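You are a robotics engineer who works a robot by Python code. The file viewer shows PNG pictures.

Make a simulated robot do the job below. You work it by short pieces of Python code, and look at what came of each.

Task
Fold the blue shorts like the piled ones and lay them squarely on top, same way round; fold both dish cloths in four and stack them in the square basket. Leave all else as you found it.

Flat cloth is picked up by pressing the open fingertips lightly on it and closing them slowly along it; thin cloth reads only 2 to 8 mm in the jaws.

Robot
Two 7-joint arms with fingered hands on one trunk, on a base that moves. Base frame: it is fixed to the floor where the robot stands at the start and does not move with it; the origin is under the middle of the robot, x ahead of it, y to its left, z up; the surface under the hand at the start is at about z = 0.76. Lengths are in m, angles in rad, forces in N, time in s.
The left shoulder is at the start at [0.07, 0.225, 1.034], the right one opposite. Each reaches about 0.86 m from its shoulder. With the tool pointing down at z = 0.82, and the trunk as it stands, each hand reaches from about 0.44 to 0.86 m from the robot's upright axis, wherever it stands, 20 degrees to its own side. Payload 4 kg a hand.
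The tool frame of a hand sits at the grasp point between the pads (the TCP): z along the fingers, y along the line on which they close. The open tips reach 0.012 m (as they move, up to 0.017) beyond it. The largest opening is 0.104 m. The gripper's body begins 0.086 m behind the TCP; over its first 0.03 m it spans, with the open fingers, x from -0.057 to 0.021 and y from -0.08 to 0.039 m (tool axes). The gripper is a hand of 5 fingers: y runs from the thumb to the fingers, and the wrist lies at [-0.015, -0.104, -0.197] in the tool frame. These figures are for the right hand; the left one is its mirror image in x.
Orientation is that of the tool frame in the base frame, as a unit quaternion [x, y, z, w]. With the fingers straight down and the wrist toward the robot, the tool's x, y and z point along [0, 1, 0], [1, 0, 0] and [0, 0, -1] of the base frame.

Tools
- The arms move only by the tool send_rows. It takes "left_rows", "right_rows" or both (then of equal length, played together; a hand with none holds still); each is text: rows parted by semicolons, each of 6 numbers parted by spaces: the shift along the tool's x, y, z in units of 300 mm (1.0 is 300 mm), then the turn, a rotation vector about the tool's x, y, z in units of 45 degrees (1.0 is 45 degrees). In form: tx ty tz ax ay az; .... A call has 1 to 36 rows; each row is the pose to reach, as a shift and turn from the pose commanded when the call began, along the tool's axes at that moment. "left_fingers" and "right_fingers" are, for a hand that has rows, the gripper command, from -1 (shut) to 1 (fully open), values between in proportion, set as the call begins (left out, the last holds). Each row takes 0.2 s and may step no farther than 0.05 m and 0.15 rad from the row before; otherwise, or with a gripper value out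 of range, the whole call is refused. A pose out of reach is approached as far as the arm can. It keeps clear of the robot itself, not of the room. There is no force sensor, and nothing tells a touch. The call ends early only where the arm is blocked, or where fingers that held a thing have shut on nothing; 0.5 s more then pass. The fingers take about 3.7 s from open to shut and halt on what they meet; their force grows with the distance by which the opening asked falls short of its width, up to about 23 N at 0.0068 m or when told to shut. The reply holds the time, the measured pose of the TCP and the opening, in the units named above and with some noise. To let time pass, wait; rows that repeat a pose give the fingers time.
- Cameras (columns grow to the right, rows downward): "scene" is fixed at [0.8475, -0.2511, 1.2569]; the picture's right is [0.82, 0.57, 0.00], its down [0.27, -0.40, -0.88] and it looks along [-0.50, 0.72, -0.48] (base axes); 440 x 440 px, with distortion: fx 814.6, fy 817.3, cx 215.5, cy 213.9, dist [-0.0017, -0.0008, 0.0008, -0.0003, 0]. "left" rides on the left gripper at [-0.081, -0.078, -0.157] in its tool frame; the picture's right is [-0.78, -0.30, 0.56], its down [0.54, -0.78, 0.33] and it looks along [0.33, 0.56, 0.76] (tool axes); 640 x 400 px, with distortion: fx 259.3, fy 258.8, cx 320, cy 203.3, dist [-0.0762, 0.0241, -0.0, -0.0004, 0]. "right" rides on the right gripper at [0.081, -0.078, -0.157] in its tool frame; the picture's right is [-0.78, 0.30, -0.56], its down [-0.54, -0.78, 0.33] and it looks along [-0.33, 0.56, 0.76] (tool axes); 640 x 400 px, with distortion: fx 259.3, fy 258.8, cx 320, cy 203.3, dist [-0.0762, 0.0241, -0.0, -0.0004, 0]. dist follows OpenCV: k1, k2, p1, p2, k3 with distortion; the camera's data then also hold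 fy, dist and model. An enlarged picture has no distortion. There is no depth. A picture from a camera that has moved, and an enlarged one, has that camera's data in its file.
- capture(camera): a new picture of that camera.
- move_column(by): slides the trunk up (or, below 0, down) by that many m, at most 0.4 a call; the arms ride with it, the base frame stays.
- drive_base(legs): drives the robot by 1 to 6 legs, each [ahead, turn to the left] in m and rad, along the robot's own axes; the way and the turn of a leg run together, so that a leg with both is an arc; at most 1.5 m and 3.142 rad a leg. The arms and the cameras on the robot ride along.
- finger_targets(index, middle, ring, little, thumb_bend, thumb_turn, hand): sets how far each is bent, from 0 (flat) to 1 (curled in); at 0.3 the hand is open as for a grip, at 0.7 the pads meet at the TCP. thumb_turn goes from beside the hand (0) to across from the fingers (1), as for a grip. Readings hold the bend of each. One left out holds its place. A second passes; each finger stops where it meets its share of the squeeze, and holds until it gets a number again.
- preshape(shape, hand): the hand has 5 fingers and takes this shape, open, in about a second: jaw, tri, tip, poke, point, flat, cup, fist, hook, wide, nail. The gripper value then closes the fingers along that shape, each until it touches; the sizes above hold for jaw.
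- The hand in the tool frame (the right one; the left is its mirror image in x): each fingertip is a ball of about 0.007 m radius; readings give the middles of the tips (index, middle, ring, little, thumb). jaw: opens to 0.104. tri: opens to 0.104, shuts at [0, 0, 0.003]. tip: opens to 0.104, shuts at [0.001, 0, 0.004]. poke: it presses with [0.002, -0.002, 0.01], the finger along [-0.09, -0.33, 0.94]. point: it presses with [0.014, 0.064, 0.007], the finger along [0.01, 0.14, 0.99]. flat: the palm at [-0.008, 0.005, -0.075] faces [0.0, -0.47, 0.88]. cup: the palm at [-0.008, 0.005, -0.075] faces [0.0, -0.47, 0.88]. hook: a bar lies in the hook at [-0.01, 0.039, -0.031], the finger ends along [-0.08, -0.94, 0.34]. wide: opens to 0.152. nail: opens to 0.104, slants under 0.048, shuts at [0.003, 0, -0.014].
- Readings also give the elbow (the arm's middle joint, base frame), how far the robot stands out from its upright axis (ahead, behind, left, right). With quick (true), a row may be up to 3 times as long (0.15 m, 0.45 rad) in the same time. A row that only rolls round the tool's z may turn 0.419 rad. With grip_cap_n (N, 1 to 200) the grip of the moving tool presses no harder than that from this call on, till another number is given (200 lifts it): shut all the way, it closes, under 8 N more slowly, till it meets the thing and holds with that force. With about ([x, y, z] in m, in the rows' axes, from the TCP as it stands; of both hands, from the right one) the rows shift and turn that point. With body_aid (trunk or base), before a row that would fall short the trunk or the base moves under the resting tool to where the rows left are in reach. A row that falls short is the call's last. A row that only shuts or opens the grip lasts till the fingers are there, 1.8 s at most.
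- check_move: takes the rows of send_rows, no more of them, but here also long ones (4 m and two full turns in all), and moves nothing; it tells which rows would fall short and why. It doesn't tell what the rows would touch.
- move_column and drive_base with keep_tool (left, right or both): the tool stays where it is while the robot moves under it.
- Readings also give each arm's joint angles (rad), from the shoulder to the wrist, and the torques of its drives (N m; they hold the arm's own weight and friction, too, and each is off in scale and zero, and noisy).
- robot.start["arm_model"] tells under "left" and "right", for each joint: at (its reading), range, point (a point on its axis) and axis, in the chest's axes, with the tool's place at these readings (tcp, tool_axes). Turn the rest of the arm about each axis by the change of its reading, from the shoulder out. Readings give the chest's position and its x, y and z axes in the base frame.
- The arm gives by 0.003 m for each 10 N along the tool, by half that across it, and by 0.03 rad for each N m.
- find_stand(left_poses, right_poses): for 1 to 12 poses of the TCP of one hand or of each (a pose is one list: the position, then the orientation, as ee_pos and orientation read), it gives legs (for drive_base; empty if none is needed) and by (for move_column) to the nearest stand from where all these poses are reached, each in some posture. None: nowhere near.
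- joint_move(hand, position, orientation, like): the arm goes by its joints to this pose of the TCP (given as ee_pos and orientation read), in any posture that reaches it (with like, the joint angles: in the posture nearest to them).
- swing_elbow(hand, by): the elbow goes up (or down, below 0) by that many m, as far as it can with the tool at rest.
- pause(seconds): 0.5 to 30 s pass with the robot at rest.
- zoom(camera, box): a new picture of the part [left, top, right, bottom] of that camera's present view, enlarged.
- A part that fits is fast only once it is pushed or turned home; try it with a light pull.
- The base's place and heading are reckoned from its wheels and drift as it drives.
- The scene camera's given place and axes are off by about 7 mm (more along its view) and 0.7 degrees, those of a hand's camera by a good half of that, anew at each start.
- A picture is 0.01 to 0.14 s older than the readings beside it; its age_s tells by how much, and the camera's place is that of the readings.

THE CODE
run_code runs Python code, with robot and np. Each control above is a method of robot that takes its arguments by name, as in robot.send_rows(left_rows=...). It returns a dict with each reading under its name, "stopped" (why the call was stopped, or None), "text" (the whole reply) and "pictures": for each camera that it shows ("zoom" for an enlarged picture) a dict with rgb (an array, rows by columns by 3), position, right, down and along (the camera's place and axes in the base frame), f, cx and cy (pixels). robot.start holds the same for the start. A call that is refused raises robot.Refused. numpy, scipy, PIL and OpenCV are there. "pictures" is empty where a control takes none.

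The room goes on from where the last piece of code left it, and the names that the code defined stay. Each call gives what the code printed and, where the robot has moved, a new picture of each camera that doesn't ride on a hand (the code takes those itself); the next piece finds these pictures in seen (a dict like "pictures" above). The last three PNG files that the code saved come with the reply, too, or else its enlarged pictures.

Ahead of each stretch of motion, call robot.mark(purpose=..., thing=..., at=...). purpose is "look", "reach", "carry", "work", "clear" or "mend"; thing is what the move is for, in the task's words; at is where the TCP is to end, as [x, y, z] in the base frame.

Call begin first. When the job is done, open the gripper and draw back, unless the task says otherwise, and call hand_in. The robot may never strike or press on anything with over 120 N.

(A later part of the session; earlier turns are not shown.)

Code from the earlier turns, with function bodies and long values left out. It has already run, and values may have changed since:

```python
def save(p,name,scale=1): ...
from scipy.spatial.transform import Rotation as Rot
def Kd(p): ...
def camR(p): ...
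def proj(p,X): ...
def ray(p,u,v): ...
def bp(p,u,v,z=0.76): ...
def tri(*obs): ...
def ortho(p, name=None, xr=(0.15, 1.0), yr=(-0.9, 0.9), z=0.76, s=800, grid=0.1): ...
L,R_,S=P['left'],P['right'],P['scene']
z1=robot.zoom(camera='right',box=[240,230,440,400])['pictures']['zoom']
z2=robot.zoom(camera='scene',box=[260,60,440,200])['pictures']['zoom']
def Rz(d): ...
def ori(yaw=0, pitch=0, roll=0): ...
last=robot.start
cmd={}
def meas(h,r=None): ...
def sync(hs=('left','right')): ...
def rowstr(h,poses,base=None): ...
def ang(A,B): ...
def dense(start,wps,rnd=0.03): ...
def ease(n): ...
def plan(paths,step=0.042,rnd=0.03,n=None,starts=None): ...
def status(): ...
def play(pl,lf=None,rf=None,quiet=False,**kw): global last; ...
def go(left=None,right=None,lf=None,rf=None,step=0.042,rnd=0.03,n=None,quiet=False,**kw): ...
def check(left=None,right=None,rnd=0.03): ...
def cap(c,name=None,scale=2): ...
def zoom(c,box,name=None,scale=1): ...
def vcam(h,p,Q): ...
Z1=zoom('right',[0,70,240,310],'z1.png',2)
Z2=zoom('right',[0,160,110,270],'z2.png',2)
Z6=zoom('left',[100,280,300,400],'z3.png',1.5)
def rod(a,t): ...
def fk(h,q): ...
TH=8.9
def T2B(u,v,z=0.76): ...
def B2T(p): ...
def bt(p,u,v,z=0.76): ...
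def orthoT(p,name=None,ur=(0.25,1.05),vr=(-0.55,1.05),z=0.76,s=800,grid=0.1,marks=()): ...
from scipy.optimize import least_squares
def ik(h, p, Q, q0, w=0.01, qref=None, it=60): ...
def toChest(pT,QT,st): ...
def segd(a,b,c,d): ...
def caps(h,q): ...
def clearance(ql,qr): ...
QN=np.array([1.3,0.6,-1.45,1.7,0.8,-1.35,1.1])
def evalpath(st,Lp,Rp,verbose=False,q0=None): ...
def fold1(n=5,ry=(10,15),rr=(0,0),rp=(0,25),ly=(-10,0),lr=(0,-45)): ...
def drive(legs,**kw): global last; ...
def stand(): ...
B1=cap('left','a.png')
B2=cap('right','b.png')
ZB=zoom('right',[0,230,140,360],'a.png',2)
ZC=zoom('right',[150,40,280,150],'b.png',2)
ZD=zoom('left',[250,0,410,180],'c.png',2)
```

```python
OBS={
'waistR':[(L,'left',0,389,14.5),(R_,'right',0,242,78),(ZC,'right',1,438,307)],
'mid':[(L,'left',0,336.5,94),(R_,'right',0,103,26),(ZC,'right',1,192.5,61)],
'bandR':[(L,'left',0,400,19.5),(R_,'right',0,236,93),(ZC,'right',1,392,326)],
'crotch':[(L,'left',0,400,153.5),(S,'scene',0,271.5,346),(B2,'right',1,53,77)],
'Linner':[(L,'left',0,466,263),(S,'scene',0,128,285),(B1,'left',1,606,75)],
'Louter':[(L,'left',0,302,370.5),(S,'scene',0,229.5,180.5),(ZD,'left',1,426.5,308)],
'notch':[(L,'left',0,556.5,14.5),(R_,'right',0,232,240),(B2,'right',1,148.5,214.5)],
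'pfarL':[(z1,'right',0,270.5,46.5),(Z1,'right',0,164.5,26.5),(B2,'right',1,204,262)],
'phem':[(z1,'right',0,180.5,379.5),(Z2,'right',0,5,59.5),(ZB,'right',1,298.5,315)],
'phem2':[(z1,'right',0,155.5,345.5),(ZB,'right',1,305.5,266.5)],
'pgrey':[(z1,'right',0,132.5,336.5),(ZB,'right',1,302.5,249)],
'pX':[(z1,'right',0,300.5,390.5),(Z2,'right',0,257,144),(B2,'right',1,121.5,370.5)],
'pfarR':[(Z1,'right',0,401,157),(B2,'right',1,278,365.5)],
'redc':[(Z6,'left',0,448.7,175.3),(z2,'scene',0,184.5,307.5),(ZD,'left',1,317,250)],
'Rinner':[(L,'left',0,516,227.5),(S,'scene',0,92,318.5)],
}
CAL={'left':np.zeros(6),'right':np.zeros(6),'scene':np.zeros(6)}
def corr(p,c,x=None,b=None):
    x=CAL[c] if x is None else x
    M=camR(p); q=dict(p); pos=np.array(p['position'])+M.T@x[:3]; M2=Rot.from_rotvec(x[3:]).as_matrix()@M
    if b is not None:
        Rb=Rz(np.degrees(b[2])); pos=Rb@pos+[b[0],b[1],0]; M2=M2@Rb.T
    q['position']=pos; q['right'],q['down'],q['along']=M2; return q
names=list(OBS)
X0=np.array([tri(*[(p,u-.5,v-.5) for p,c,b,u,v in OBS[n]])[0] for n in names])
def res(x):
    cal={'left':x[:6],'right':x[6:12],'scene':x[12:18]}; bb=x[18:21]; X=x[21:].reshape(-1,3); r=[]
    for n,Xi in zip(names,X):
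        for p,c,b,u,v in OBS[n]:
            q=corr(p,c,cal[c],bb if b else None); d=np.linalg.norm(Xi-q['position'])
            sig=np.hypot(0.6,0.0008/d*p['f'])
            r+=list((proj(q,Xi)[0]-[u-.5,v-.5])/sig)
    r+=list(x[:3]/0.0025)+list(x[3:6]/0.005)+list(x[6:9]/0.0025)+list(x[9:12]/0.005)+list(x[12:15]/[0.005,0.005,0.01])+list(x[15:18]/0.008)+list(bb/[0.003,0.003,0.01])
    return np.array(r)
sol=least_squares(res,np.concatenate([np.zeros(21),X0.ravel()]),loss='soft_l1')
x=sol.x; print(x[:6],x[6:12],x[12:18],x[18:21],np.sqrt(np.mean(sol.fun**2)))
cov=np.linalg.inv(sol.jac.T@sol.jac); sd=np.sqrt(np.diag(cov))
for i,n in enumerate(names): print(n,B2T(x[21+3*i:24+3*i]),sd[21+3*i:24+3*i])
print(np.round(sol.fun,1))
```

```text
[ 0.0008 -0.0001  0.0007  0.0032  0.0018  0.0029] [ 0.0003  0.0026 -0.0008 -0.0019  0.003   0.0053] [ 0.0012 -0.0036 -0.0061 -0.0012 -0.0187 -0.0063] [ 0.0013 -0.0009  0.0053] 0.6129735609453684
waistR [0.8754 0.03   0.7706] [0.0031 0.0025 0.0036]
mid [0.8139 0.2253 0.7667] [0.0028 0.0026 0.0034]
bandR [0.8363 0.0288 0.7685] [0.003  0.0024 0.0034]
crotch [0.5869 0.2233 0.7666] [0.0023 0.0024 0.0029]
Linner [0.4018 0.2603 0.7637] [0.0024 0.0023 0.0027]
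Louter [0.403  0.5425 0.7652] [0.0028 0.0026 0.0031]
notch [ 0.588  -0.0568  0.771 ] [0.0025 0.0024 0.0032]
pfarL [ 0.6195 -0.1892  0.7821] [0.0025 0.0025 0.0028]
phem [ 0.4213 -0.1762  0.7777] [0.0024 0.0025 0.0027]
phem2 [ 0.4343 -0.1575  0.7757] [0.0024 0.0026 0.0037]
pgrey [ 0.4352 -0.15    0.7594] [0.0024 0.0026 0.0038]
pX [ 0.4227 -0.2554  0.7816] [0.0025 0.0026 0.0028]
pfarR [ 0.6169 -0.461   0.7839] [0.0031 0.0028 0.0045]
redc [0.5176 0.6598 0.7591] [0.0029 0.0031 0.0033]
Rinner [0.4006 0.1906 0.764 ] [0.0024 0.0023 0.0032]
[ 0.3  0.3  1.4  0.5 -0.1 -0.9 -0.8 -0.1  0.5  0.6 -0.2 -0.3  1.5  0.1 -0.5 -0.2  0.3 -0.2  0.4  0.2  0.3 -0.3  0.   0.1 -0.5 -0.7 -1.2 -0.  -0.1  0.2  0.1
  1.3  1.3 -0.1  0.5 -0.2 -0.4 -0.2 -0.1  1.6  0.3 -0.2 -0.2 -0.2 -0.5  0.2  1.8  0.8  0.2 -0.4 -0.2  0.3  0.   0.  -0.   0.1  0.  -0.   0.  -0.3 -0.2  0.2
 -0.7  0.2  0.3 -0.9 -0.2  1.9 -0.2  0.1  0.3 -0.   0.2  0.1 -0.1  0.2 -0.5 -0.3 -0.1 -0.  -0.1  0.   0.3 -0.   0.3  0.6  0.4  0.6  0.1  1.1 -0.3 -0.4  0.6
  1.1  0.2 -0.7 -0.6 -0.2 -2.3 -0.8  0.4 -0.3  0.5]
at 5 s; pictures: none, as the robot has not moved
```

```python
CAL={'left':x[:6].copy(),'right':x[6:12].copy(),'scene':x[12:18].copy()}
def cap(c,name=None,scale=2):
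    p=corr(robot.capture(camera=c)['pictures'][c],c)
    if name: save(p,name,scale)
    return p
def zoom(c,box,name=None,scale=2):
    p=corr(robot.zoom(camera=c,box=[int(b) for b in box])['pictures']['zoom'],c)
    if name: save(p,name,scale)
    return p
Zc=corr(ZC,'right',b=x[18:21]); B2c=corr(B2,'right',b=x[18:21])
orthoT(B2c,'a.png',(0.35,0.95),(-0.25,0.35),0.767,1500,0.05)
print('hemR',bt(corr(ZB,'right',b=x[18:21]),130,205,0.765), bt(corr(ZB,'right'),130,205,0.765))
for st in [(0.07,0.033,25,0.0),(0.09,0.042,25,0.0),(0.07,0.04,30,0.0),(0.07,0.04,30,0.04),(0.09,0.02,25,0.0)]:
  for ly in (-45,):
    Lp,Rp=fold1(3,ly=(ly,-10),ry=(10,10),rp=(0,20))
    print(st,ly); evalpath(st,Lp,Rp,True)
```

```text
hemR [ 0.4004 -0.0875  0.765 ] [ 0.3987 -0.0886  0.765 ]
(0.07, 0.033, 25, 0.0) -45
[ 1.27 -0.18 -1.57  1.8   0.85 -1.21  0.8 ] [ 1.3   0.75 -1.32  1.3   0.88 -1.14  0.89] 0.000 0.000 clr 0.042 0.110
[ 1.56  0.65 -1.04  1.93  1.8  -1.32  0.55] [ 1.56  0.31 -1.31  1.02  0.76 -1.29  0.97] 0.000 0.000 clr 0.153 0.201
[ 0.8   0.91 -0.7   1.25  2.02 -1.33 -0.31] [ 1.38 -0.37 -1.51  0.06  0.53 -0.68  1.16] 0.000 0.038 clr 0.191 0.183
(0.09, 0.042, 25, 0.0) -45
[ 1.26 -0.2  -1.59  1.85  0.81 -1.25  0.86] [ 1.29  0.81 -1.33  1.42  0.86 -1.16  0.95] 0.000 0.000 clr 0.038 0.094
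[ 1.55  0.66 -1.02  2.01  1.79 -1.32  0.62] [ 1.57  0.38 -1.35  1.16  0.78 -1.34  1.05] 0.000 0.000 clr 0.156 0.179
[ 0.72  0.97 -0.67  1.36  2.04 -1.29 -0.29] [ 1.38 -0.37 -1.48  0.08  0.49 -0.75  1.19] 0.000 0.014 clr 0.207 0.184
(0.07, 0.04, 30, 0.0) -45
[ 1.25 -0.28 -1.58  1.73  0.86 -1.2   0.73] [ 1.27  0.92 -1.31  1.41  0.89 -1.14  0.93] 0.000 0.000 clr 0.032 0.112
[ 1.55  0.51 -1.05  1.86  1.77 -1.33  0.53] [ 1.56  0.5  -1.33  1.18  0.78 -1.34  1.03] 0.000 0.000 clr 0.156 0.197
[ 0.89  0.78 -0.77  1.19  1.97 -1.35 -0.3 ] [ 1.38 -0.24 -1.42  0.12  0.45 -0.77  1.18] 0.000 0.008 clr 0.208 0.209
(0.07, 0.04, 30, 0.04) -45
[ 1.08 -0.26 -1.58  1.69  0.73 -1.21  0.64] [ 1.2   0.9  -1.31  1.37  0.84 -1.07  0.96] 0.000 0.000 clr 0.056 0.106
[ 1.43  0.51 -1.03  1.92  1.68 -1.32  0.52] [ 1.47  0.5  -1.31  1.2   0.71 -1.3   1.06] 0.000 0.000 clr 0.156 0.193
[ 0.83  0.73 -0.75  1.12  1.94 -1.34 -0.38] [ 1.32 -0.29 -1.44  0.06  0.41 -0.67  1.23] 0.000 0.032 clr 0.190 0.196
(0.09, 0.02, 25, 0.0) -45
[ 1.27 -0.13 -1.58  1.9   0.82 -1.24  0.85] [ 1.3   0.76 -1.33  1.38  0.85 -1.18  0.97] 0.000 0.000 clr 0.050 0.087
[ 1.55  0.72 -1.02  1.99  1.83 -1.32  0.55] [ 1.58  0.31 -1.35  1.08  0.77 -1.33  1.04] 0.000 0.000 clr 0.156 0.193
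[ 0.76  0.96 -0.68  1.26  2.05 -1.34 -0.34] [ 1.37 -0.37 -1.52  0.06  0.52 -0.71  1.18] 0.000 0.031 clr 0.216 0.183
at 5 s; pictures: a.png
```

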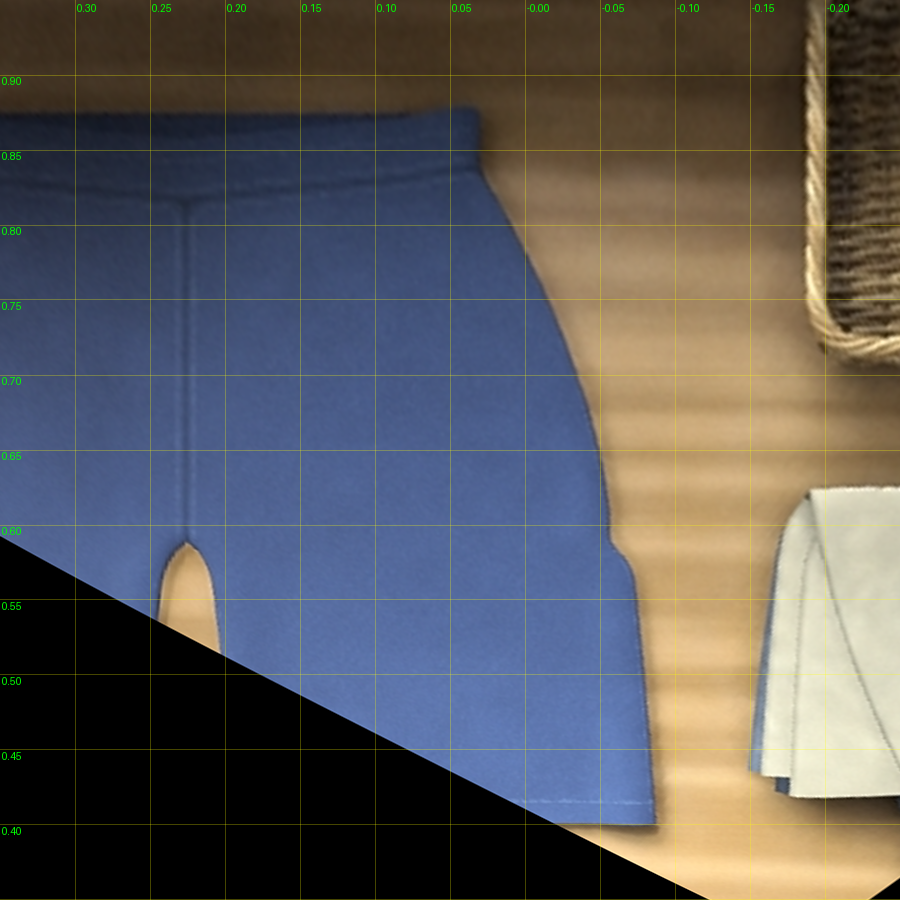

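```python
def atu(p,u_,v_,U):
    r=B2T(ray(p,u_,v_));o=B2T(p['position']); return o+r*(U-o[0])/r[0]
Rc=corr(R_,'right')
for U in (0.97,1.0,1.03): print(U,atu(Rc,443,110,U),atu(Rc,452,100,U),atu(B2c,340,140,U),atu(B2c,360,165,U),atu(B2c,270,10,U))
def PT(u,v,z,yaw=0,pitch=0,roll=0): return (T2B(u,v,z),ori(yaw+TH,pitch,roll))
st=stand()
q0=np.array(last['right_joint angles'])
for tgt in [([0.66,-0.03,1.0],ori(0,0,0)),([0.72,0.0,0.92],ori(0,20,0)),([0.72,0.0,0.9],ori(0,0,0))]:
    q1,e,a,_=ik('right',*toChest(*tgt,st),QN); print(q1,e,a)
    for s in np.linspace(0,1,7):
        p,Q,pts,_=fk('right',q0+(q1-q0)*s); print('   ',Rz(st[2])@p+[0,0,1.0335])
```

```text
0.97 [ 0.97   -0.3466  0.9225] [ 0.97   -0.3377  0.9496] [ 0.97   -0.1174  0.9238] [ 0.97   -0.1883  0.9406] [0.97   0.1949 0.9288]
1.0 [ 1.     -0.3684  0.9102] [ 1.    -0.359  0.939] [ 1.     -0.1174  0.8973] [ 1.     -0.193   0.9152] [1.     0.2156 0.9026]
1.03 [ 1.03   -0.3902  0.8979] [ 1.03   -0.3803  0.9283] [ 1.03   -0.1174  0.8708] [ 1.03   -0.1977  0.8898] [1.03   0.2362 0.8765]
[ 2.0526  0.9314 -1.7145  1.7167  1.2871 -1.533   1.1805] 1.794703172851745e-05 9.257748390329347e-05
    [ 0.6128 -0.1791  1.1695]
    [ 0.585  -0.001   1.2197]
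    [0.5596 0.0777 1.3407]
    [0.6329 0.0596 1.4111]
    [0.7409 0.0219 1.3319]
    [ 0.758  -0.0009  1.1533]
    [ 0.66   -0.0303  1.0001]
[ 1.5658  0.9137 -1.4532  1.8034  0.6294 -1.4285  1.3415] 1.4265758084705051e-05 6.470718736883482e-05
    [ 0.6128 -0.1791  1.1695]
    [ 0.6065 -0.0019  1.19  ]
    [0.5907 0.0959 1.2708]
    [0.6477 0.1018 1.321 ]
    [0.7422 0.0703 1.2533]
    [0.7778 0.0387 1.0896]
    [ 0.72   -0.0003  0.9201]
[ 1.6797  0.8371 -1.5375  1.535   1.0537 -1.4125  1.1503] 3.0373747150048737e-08 1.4926622357919146e-07
    [ 0.6128 -0.1791  1.1695]
    [ 0.602  -0.0003  1.2015]
    [0.5977 0.0893 1.3006]
    [0.683  0.0831 1.3524]
    [0.7951 0.0466 1.2603]
    [0.8157 0.0218 1.0698]
    [ 0.72   -0.0003  0.9001]
at 5 s; pictures: none, as the robot has not moved
```

```python
def jmove(h,p,Q,like=None):
    global last
    a=dict(hand=h,position=[float(v) for v in p],orientation=[float(v) for v in Rot.from_matrix(Q).as_quat()])
    if like is not None: a['like']=[float(v) for v in like]
    last=robot.joint_move(**a); cmd[h]=(np.array(p,float),Q)
    if np.linalg.norm(meas(h)[0]-p)>0.003: sync([h])
    status()
def mark(purpose,thing,pT): robot.mark(purpose=purpose,thing=thing,at=[float(v) for v in T2B(*pT[:3])])
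tgt=([0.725,-0.085,0.92],ori(-7,0,0))
q1,e,a,_=ik('right',*toChest(*tgt,stand()),QN); print(q1,e)
mark('reach','blue shorts',(0.843,0.048,0.78))
jmove('right',*PT(0.725,-0.085,0.92,-7),like=q1)
drive([[0.095,np.radians(7)]])
C1=cap('right','a.png'); C2=cap('left','b.png')
```

```text
[ 1.7395  1.0086 -1.5522  1.5902  1.0795 -1.4529  1.1338] 4.2490480690290076e-08
left [0.0886 0.5367 0.9667] err mm [ 0.1 -0.1  0.1] ang 0.000 w 0.1037 q [0.028, 1.265, 0.721, 2.29, 1.433, -1.792, 0.511] elb [-0.229, 0.501, 0.947]
right [0.7297 0.0287 0.9197] err mm [ 0.3  0.5 -0.3] ang 0.002 w 0.1039 q [1.672, 1.002, -1.457, 1.588, 1.044, -1.484, 1.115] elb [0.492, -0.264, 1.055]
t 11.7 base [-0.0006, 0.0018, 0.59] chest [0.0001, 0.0001, 1.033] stopped None
left [0.0987 0.6011 0.9663] err mm [0. 0. 0.] ang 0.000 w 0.1037 q [0.03, 1.265, 0.721, 2.288, 1.435, -1.792, 0.511] elb [-0.212, 0.526, 0.947]
right [0.7965 0.1738 0.9194] err mm [0. 0. 0.] ang 0.000 w 0.1039 q [1.672, 1.004, -1.456, 1.59, 1.045, -1.484, 1.114] elb [0.595, -0.146, 1.055]
t 13.2 base [0.0727, 0.0562, 0.708] chest [0.0757, 0.0577, 1.0329] stopped None
stand (np.float64(0.0837), np.float64(0.0453), np.float64(31.67), np.float64(-0.0006))
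at 13 s; pictures: scene, a.png, b.png
```

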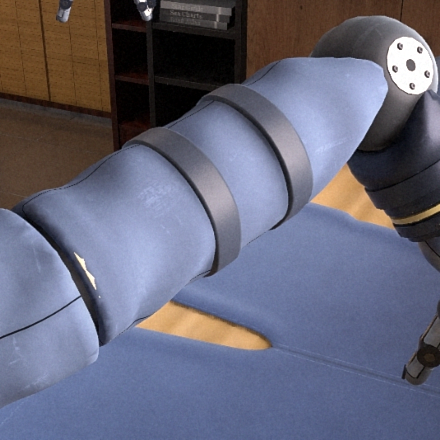

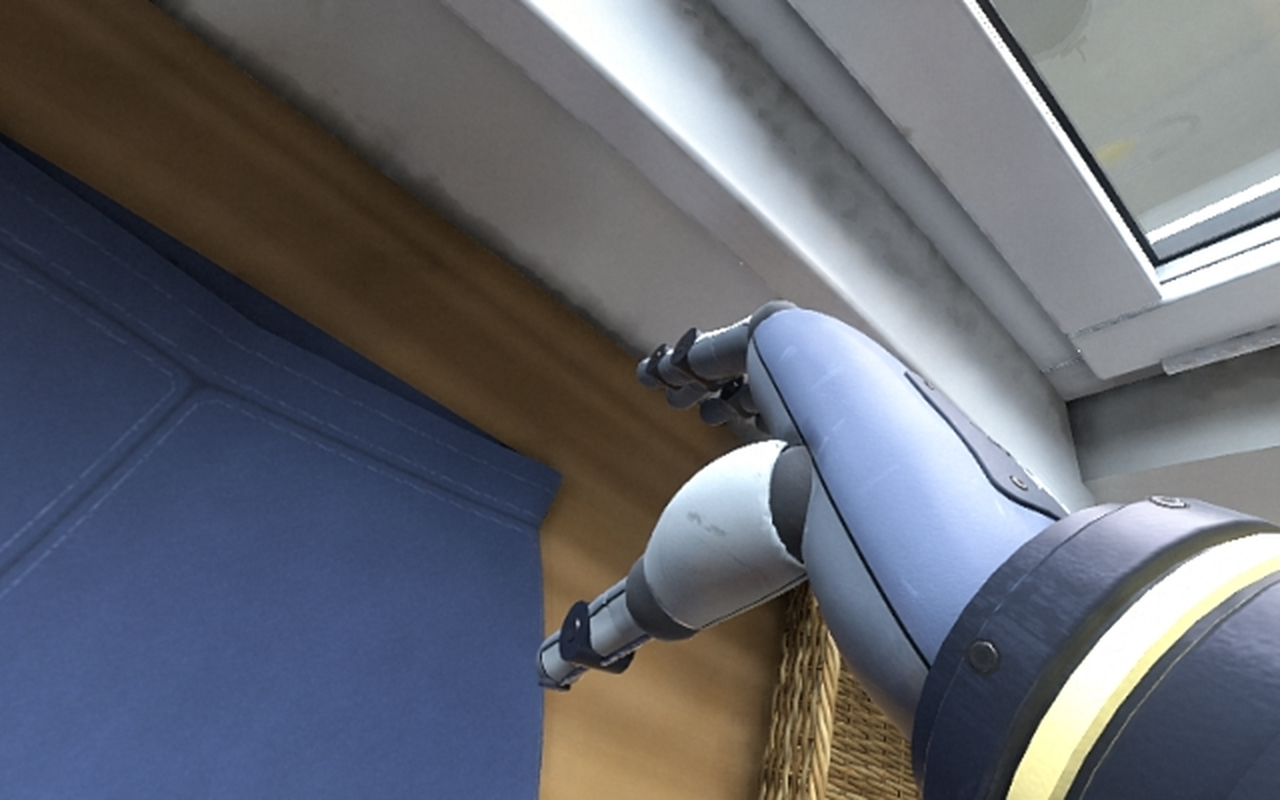

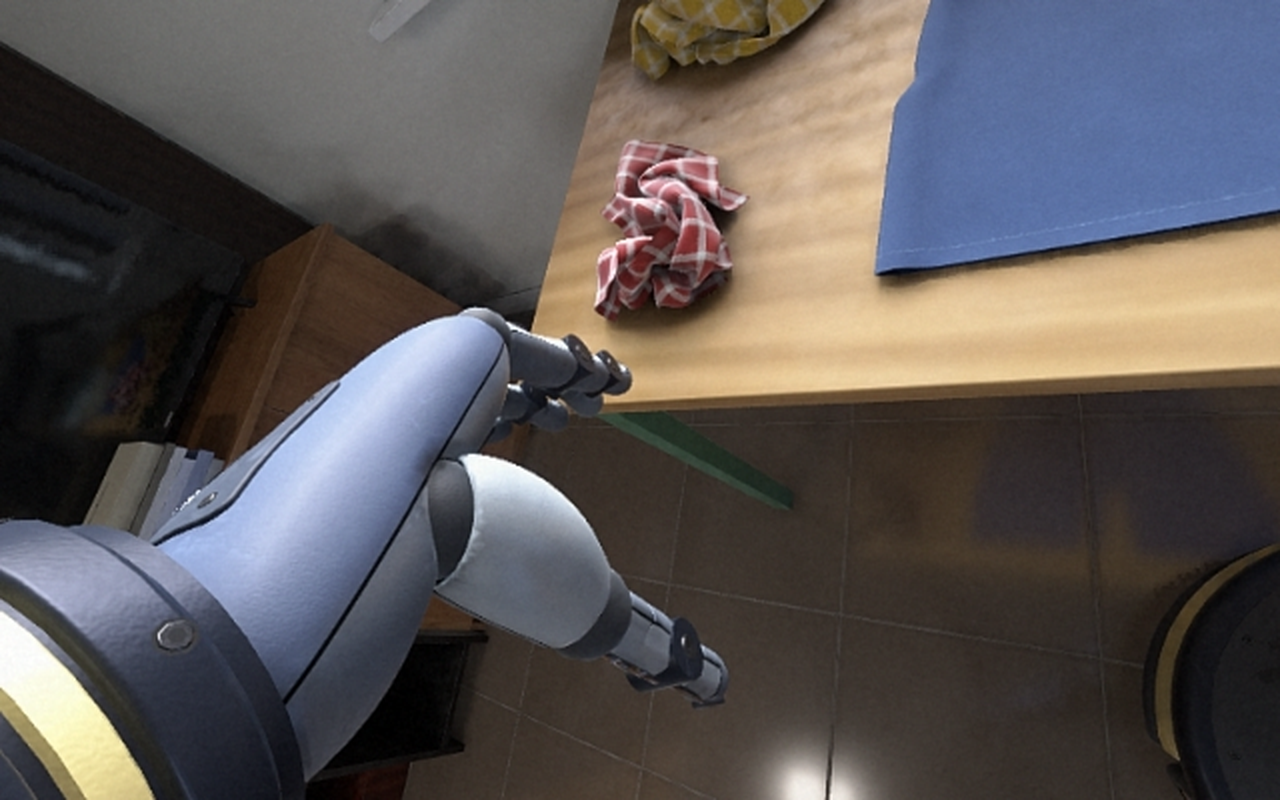

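```python
print(bt(C1,281,236.5,0.770),bt(C1,97,190,0.7667),bt(C1,269,264,0.7685), bt(C2,437,137,0.765))
print(B2T(tri((C1,281,236.5),(corr(R_,'right'),241.5,77.5))[0]),B2T(tri((C1,97,190),(corr(R_,'right'),102.5,25.5))[0]),B2T(tri((C1,269,264),(corr(R_,'right'),235.5,92.5))[0]))
def f1(s):
    a=np.pi*s
    r=PT(0.843,0.225-0.177*np.cos(a),0.774+0.012*s+0.145*np.sin(a),0+5*s,25*s,0)
    l=PT(0.425,0.225-0.288*np.cos(a),0.774+0.02*s+0.225*np.sin(a),-45+85*s,0,-40*s)
    return l,r
Lw=[PT(0.40,0.15,0.90,-25),PT(0.425,-0.06,0.82,-45),PT(0.425,-0.06,0.774,-45)]
Rw=[PT(0.843,0.048,0.82),PT(0.843,0.048,0.774)]
pl=plan({'left':Lw,'right':Rw},n=14)
for s in np.linspace(0,1,21)[1:]:
    l,r=f1(s); pl['left'].append(l); pl['right'].append(r)
def checkpl(pl):
    r=robot.check_move(**{h+'_rows':rowstr(h,pl[h]) for h in pl}); print(r['text'][:900]); return r
checkpl(pl)
evalpath(stand(),[(B2T(p),Rz(-TH)@Q) for p,Q in pl['left'][13::4]],[(B2T(p),Rz(-TH)@Q) for p,Q in pl['right'][13::4]],True)
```

```text
[0.8759 0.0302 0.77  ] [0.815  0.226  0.7667] [0.8357 0.0292 0.7685] [0.4025 0.5403 0.765 ]
[0.8749 0.0312 0.7711] [0.8152 0.2264 0.7657] [0.8361 0.0286 0.7683]
left hand would fall short: row 3, 4, 5, 6, 7, 8, 9, 10, 11, 12, 13, 14, 15, 16, 17, 18, 19, 20, 21, 22, 23 (row 3: joint 4 at its end (1 is at the shoulder); short by 0.011 m and 0.017 rad; another posture of the arm reaches the last pose; with body_aid the robot looks for a place from which the rows are in reach)
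left fingertips at the last pose, as now bent (base frame): [[0.383, 0.611, 0.796], [0.374, 0.62, 0.785], [0.363, 0.631, 0.777], [0.343, 0.644, 0.782], [0.302, 0.526, 0.793]]
right fingertips at the last pose, as now bent (base frame): [[0.821, 0.545, 0.809], [0.826, 0.529, 0.808], [0.829, 0.512, 0.812], [0.823, 0.495, 0.828], [0.719, 0.514, 0.76]]
[ 1.22 -0.29 -1.58  1.83  0.82 -1.27  0.78] [ 1.29  0.96 -1.35  1.47  0.83 -1.25  1.15] 0.000 0.000 clr 0.023 0.080
[ 1.78 -0.13 -1.47  1.97  1.25 -1.17  1.23] [ 1.47  0.91 -1.37  1.51  0.84 -1.37  1.16] 0.000 0.000 clr 0.023 0.079
[ 1.85  0.34 -1.31  2.12  1.5  -1.22  1.25] [ 1.61  0.69 -1.45  1.38  0.81 -1.42  1.22] 0.000 0.000 clr 0.171 0.100
[ 1.72  0.86 -1.25  2.14  1.61 -1.18  1.06] [ 1.61  0.38 -1.48  1.09  0.7  -1.37  1.26] 0.000 0.000 clr 0.197 0.197
[ 1.42  1.18 -1.24  2.06  1.52 -0.95  0.93] [ 1.5   0.06 -1.44  0.7   0.5  -1.21  1.28] 0.000 0.000 clr 0.219 0.268
[ 1.05  1.27 -1.29  2.02  1.06 -0.55  1.3 ] [ 1.36 -0.18 -1.43  0.29  0.28 -0.94  1.38] 0.000 0.000 clr 0.236 0.221
at 13 s; pictures: scene
```

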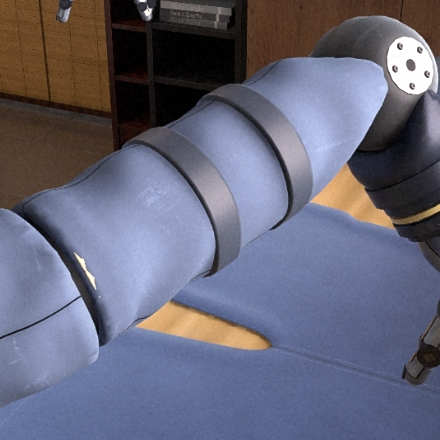

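```python
Lw=[PT(0.42,0.50,0.92,10),PT(0.48,0.22,0.86,-25),PT(0.425,-0.06,0.81,-48),PT(0.425,-0.06,0.774,-48)]
def f1(s):
    a=np.pi*s
    r=PT(0.843,0.225-0.177*np.cos(a),0.774+0.012*s+0.145*np.sin(a),0+5*s,22*s,0)
    l=PT(0.425,0.225-0.288*np.cos(a),0.774+0.02*s+0.225*np.sin(a),-48+83*s**1.5,0,-40*s)
    return l,r
pl=plan({'left':Lw,'right':Rw},n=16,rnd=0.06)
for s in np.linspace(0,1,21)[1:]:
    l,r=f1(s); pl['left'].append(l); pl['right'].append(r)
r=checkpl(pl); print(r.keys())
```

```text
every row is in reach
left fingertips at the last pose, as now bent (base frame): [[0.386, 0.607, 0.796], [0.378, 0.617, 0.785], [0.368, 0.629, 0.777], [0.35, 0.644, 0.782], [0.298, 0.53, 0.793]]
right fingertips at the last pose, as now bent (base frame): [[0.822, 0.546, 0.806], [0.827, 0.53, 0.805], [0.83, 0.513, 0.809], [0.825, 0.496, 0.826], [0.718, 0.514, 0.763]]
dict_keys(['stopped', 'text', 'every row is in reach', 'left fingertips at the last pose, as now bent (base frame)', 'right fingertips at the last pose, as now bent (base frame)', 'pictures'])
at 13 s; pictures: scene
```

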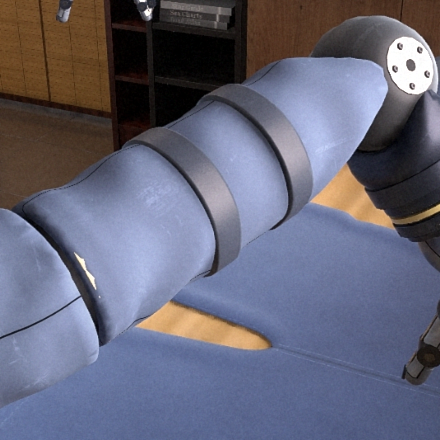

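```python
def W(w): return float(np.clip(2*w/0.104-1,-1,1))
def tips(h):
    p,Q=meas(h); t=np.array(last[h+'_fingertips']); return np.array([B2T(p+Q@x) for x in t])
def show():
    for h in ('left','right'):
        print(h,'T',B2T(meas(h)[0]),'w',last[h+'_grip_width'],'bend',last[h+'_bend'],'tq',last[h+'_joint torques']); print('   tips',np.array(last[h+'_fingertips']).tolist()); print('   tipz',tips(h)[:,2]-0.007)
mark('reach','blue shorts',(0.425,-0.06,0.795))
go(left=[PT(0.42,0.50,0.92,10),PT(0.48,0.22,0.86,-25),PT(0.43,-0.04,0.825,-48),PT(0.425,-0.06,0.795,-48)],right=[PT(0.843,0.048,0.83),PT(0.843,0.048,0.795)],lf=W(0.045),rf=W(0.045),rnd=0.06)
show()
D1=cap('left','a.png'); D2=cap('right','b.png')
```

```text
left [0.4293 0.0056 0.7953] err mm [ 0.1 -0.9  0.3] ang 0.005 w 0.0447 q [1.318, -0.29, -1.569, 1.826, 0.922, -1.218, 0.764] elb [0.284, 0.383, 0.956]
right [0.8252 0.1775 0.7959] err mm [-0.2 -0.3  0.9] ang 0.002 w 0.0444 q [1.443, 0.976, -1.51, 1.482, 0.913, -1.229, 1.178] elb [0.597, -0.137, 1.01]
t 19.0 base [0.0727, 0.0563, 0.708] chest [0.0754, 0.0566, 1.0339] stopped None
left T [ 0.425  -0.0609  0.7953] w 0.0447 bend [0.53, 0.53, 0.52, 0.53, 0.53, 1.0] tq [10.66, -1.85, 6.76, 2.07, -0.64, 0.42, 0.13]
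   tips [[-0.0057, 0.0295, 0.0044], [0.0114, 0.029, 0.0042], [0.0261, 0.0309, -0.0003], [0.0422, 0.0321, -0.0119], [-0.0004, -0.0305, 0.0027]]
   tipz [0.7839 0.784  0.7885 0.8    0.7857]
right T [0.8427 0.0477 0.7959] w 0.0444 bend [0.53, 0.53, 0.52, 0.53, 0.54, 1.0] tq [21.33, 0.2, 8.28, -0.42, -0.72, 0.46, -0.07]
   tips [[0.0062, 0.0288, 0.0042], [-0.0104, 0.0301, 0.0043], [-0.0269, 0.0304, 0.0004], [-0.0425, 0.0316, -0.0117], [0.0004, -0.03, 0.0028]]
   tipz [0.7848 0.7846 0.7885 0.8006 0.7861]
at 19 s; pictures: scene, a.png, b.png
```

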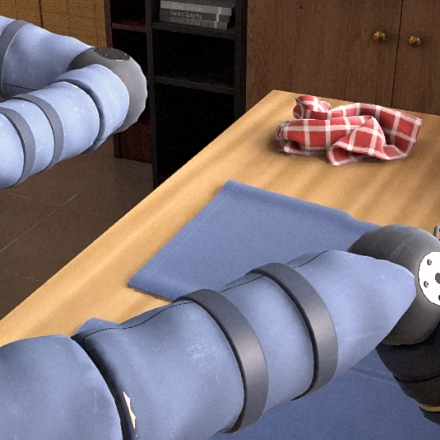

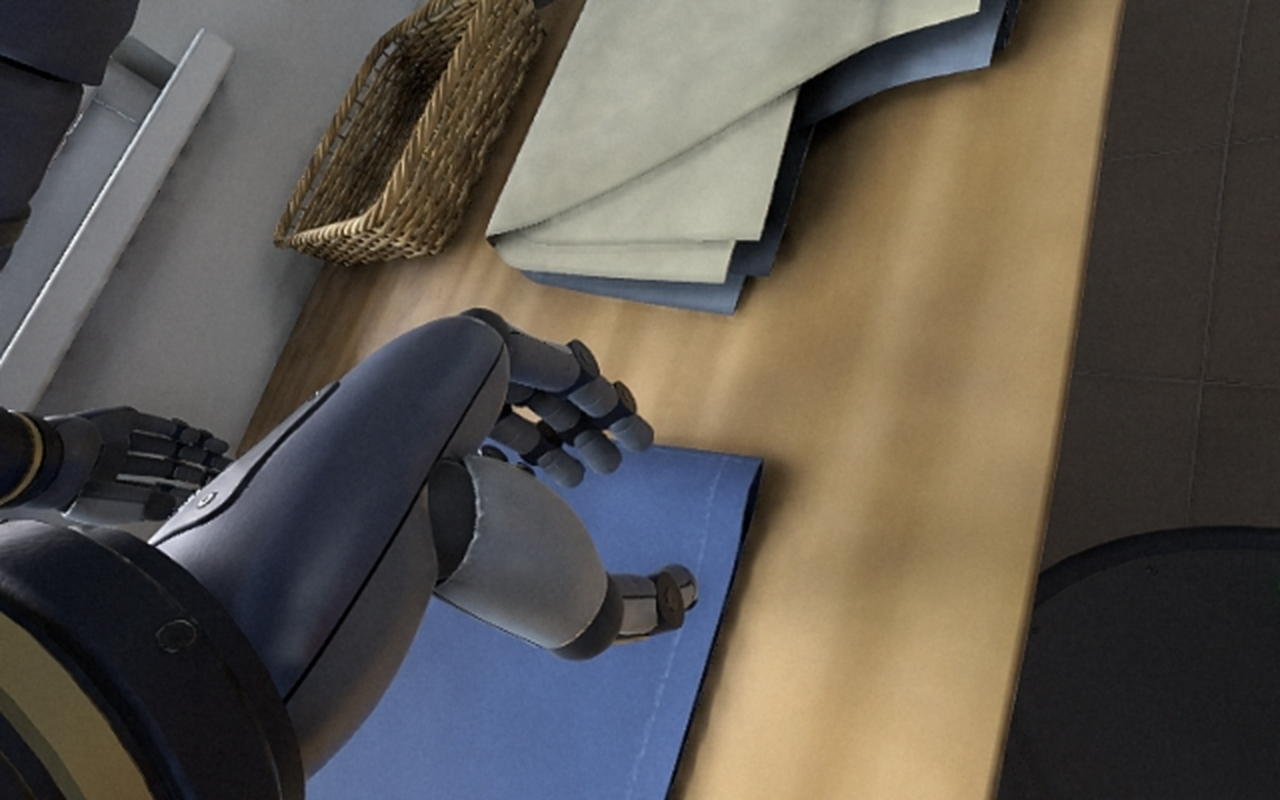

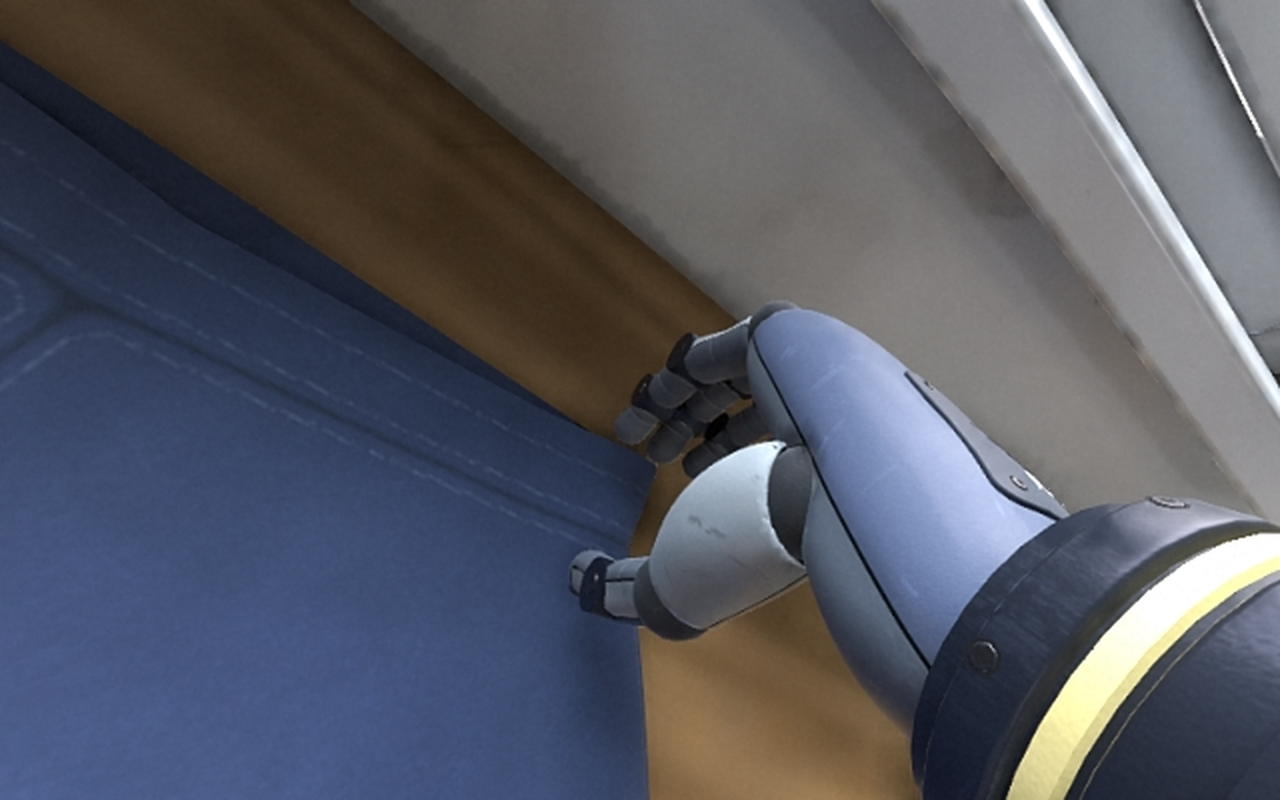

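```python
print('hem corner',B2T(tri((D1,381.5,229),(corr(ZB,'right'),129.5,204.5))[0]),bt(D1,381.5,229,0.765))
print('pgrey',B2T(tri((D1,367,157),(corr(ZB,'right'),302,248.5))[0]), B2T(tri((D1,367,157),(corr(z1,'right'),132,336))[0]))
print('waist',B2T(tri((D2,328,233),(C1,281,236.5))[0]),B2T(tri((D2,36,152),(C1,97,190))[0]))
go(left=[PT(0.427,-0.059,0.773,-48)],right=[PT(0.841,0.048,0.773)],step=0.008)
show()
D1=zoom('left',[260,170,420,340],'a.png',1.5); D2=zoom('right',[230,160,400,340],'b.png',1.5)
```

```text
hem corner [ 0.3981 -0.0901  0.765 ] [ 0.3975 -0.092   0.765 ]
pgrey [ 0.4324 -0.1531  0.7615] [ 0.4343 -0.1548  0.7561]
waist [0.8766 0.0288 0.7668] [0.8201 0.2327 0.7457]
left [0.4305 0.0068 0.7737] err mm [-0.5 -1.   0.7] ang 0.005 w 0.0451 q [1.281, -0.279, -1.613, 1.812, 0.881, -1.183, 0.761] elb [0.28, 0.384, 0.944]
right [0.8233 0.1766 0.7744] err mm [-0.1 -0.9  1.4] ang 0.005 w 0.0445 q [1.403, 0.974, -1.515, 1.48, 0.883, -1.194, 1.206] elb [0.596, -0.137, 1.001]
t 20.4 base [0.0727, 0.0563, 0.708] chest [0.0751, 0.0565, 1.034] stopped None
left T [ 0.4264 -0.0599  0.7737] w 0.0451 bend [0.53, 0.53, 0.52, 0.53, 0.53, 1.0] tq [10.33, -2.8, 6.08, 0.97, -0.48, 0.32, 0.02]
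   tips [[-0.0057, 0.0295, 0.0044], [0.0116, 0.0289, 0.0023], [0.0261, 0.0309, -0.0003], [0.0422, 0.0321, -0.0119], [0.0003, -0.0311, 0.0024]]
   tipz [0.7623 0.7643 0.7669 0.7784 0.7644]
right T [0.8407 0.0471 0.7744] w 0.0445 bend [0.53, 0.53, 0.52, 0.53, 0.54, 1.0] tq [20.01, 1.08, 7.92, -0.52, -0.61, 0.28, 0.02]
   tips [[0.0062, 0.0288, 0.0042], [-0.0104, 0.0301, 0.0043], [-0.0269, 0.0304, 0.0004], [-0.0425, 0.0316, -0.0117], [0.0004, -0.03, 0.0028]]
   tipz [0.7633 0.7632 0.7671 0.7792 0.7645]
at 20 s; pictures: scene, a.png, b.png
```

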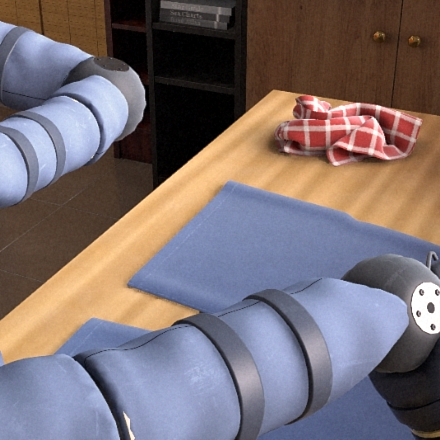

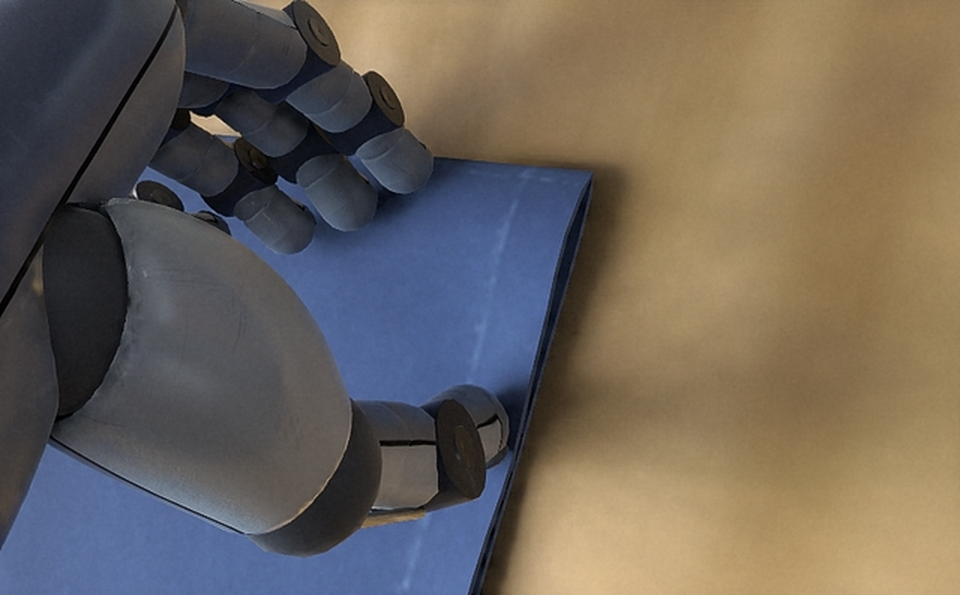

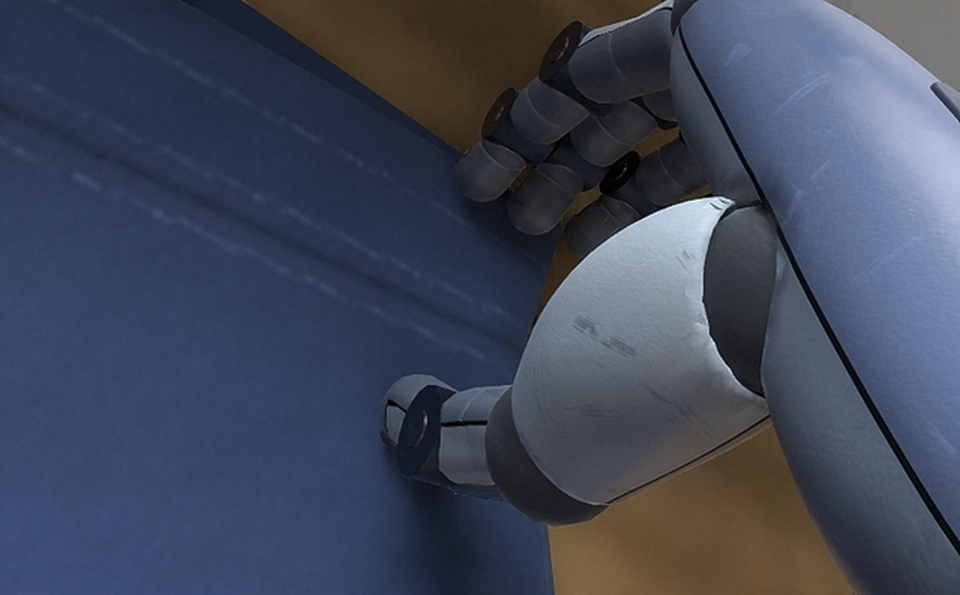

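```python
go(left=[PT(0.427,-0.059,0.770,-48)],right=[PT(0.841,0.048,0.7695)],n=1)
show()
D1=zoom('left',[260,170,420,340],'a.png',1.5); D2=zoom('right',[230,160,400,340],'b.png',1.5)
```

```text
left [0.4305 0.0066 0.7735] err mm [-0.5 -1.2  3.5] ang 0.004 w 0.0451 q [1.281, -0.281, -1.614, 1.81, 0.88, -1.182, 0.759] elb [0.28, 0.383, 0.944]
right [0.8234 0.1768 0.774 ] err mm [-0.  -0.7  4.5] ang 0.009 w 0.043 q [1.398, 0.974, -1.515, 1.48, 0.876, -1.189, 1.21] elb [0.596, -0.137, 1.001]
t 21.1 base [0.0727, 0.0563, 0.708] chest [0.0741, 0.0565, 1.0341] stopped None
left T [ 0.4263 -0.0601  0.7735] w 0.0451 bend [0.53, 0.53, 0.52, 0.53, 0.53, 1.0] tq [9.83, -1.69, 4.92, 0.72, -0.18, 0.09, -0.01]
   tips [[-0.0057, 0.0295, 0.0044], [0.0112, 0.0291, 0.0037], [0.0261, 0.0309, -0.0003], [0.0422, 0.0321, -0.0119], [0.0003, -0.0311, 0.0024]]
   tipz [0.7621 0.7628 0.7667 0.7783 0.7641]
right T [0.8408 0.0473 0.774 ] w 0.043 bend [0.53, 0.53, 0.52, 0.53, 0.54, 1.0] tq [17.39, 0.79, 5.93, 0.34, -0.1, 0.05, 0.05]
   tips [[0.0062, 0.0288, 0.0042], [-0.0112, 0.0285, 0.0038], [-0.0269, 0.0304, 0.0004], [-0.0425, 0.0316, -0.0117], [0.0004, -0.03, 0.0028]]
   tipz [0.7631 0.7634 0.7668 0.7789 0.7639]
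at 21 s; pictures: scene, a.png, b.png
```

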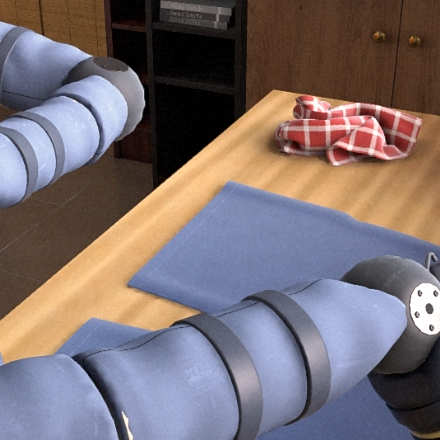

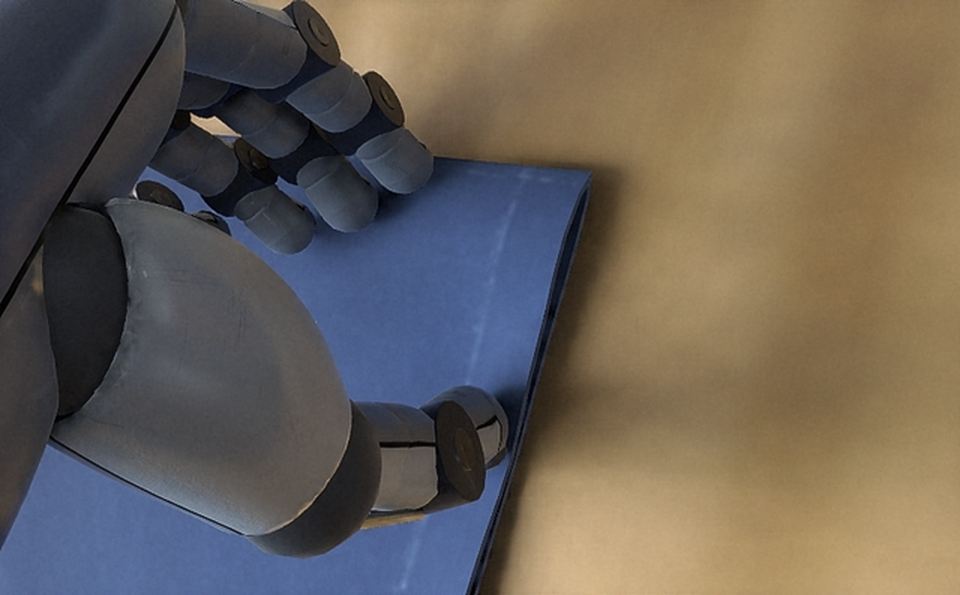

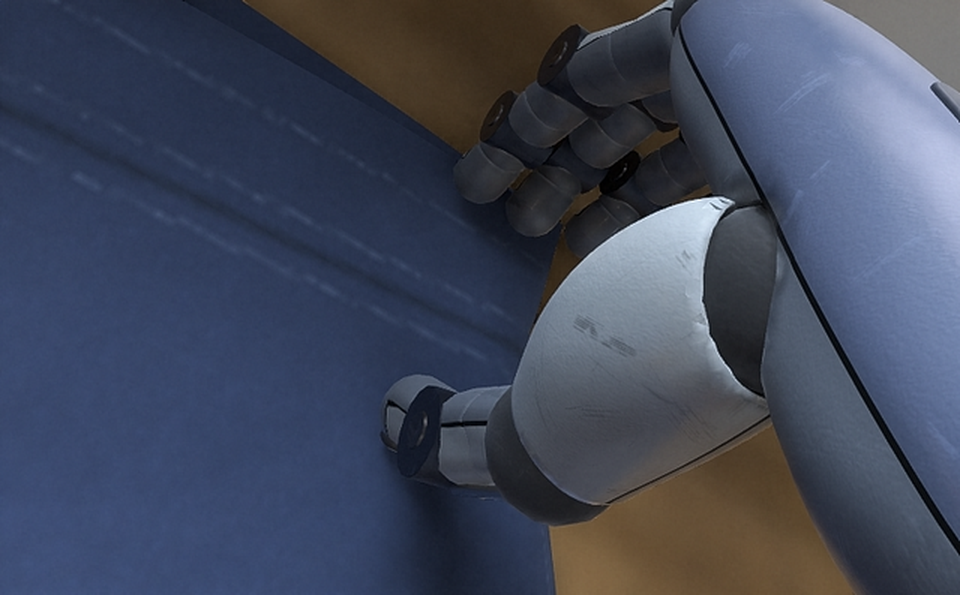

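```python
mark('work','blue shorts',(0.427,-0.059,0.773))
go(left=[PT(0.427,-0.059,0.7705,-48,1)],right=[PT(0.841,0.048,0.7705,0,1)],n=9,lf=-1,rf=-1)
show()
D1=zoom('left',[260,170,420,340],'a.png',1.5); D2=zoom('right',[230,160,400,340],'b.png',1.5)
```

```text
left [0.4308 0.0067 0.7743] err mm [-0.2 -1.1  3.8] ang 0.002 w 0.0 q [1.278, -0.272, -1.614, 1.82, 0.864, -1.173, 0.764] elb [0.279, 0.386, 0.943]
right [0.8219 0.178  0.7746] err mm [-1.5  0.5  4.1] ang 0.004 w 0.0002 q [1.398, 0.976, -1.515, 1.492, 0.864, -1.192, 1.222] elb [0.596, -0.138, 1.0]
t 23.4 base [0.0727, 0.0563, 0.708] chest [0.0741, 0.0567, 1.0339] stopped None
left T [ 0.4266 -0.06    0.7743] w 0.0 bend [0.71, 0.71, 0.72, 0.72, 0.7, 1.0] tq [10.29, -1.97, 4.53, 1.25, -0.02, 0.04, 0.05]
   tips [[-0.0063, 0.0029, 0.004], [0.0122, 0.0018, 0.0042], [0.0282, -0.0001, 0.0015], [0.0425, 0.001, -0.0129], [0.0023, -0.0105, 0.0051]]
   tipz [0.7634 0.7631 0.7658 0.7802 0.762 ]
right T [0.8395 0.0487 0.7746] w 0.0002 bend [0.7, 0.72, 0.71, 0.72, 0.63, 1.0] tq [17.38, 1.09, 5.76, -1.35, -0.53, -0.08, 0.02]
   tips [[0.0046, 0.0012, 0.0033], [-0.0106, 0.0011, 0.0019], [-0.0271, -0.0005, 0.0013], [-0.0416, 0.0014, -0.0119], [-0.0022, -0.0194, 0.0044]]
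   tipz [0.7643 0.7657 0.7663 0.7795 0.7629]
at 24 s; pictures: scene, a.png, b.png
```

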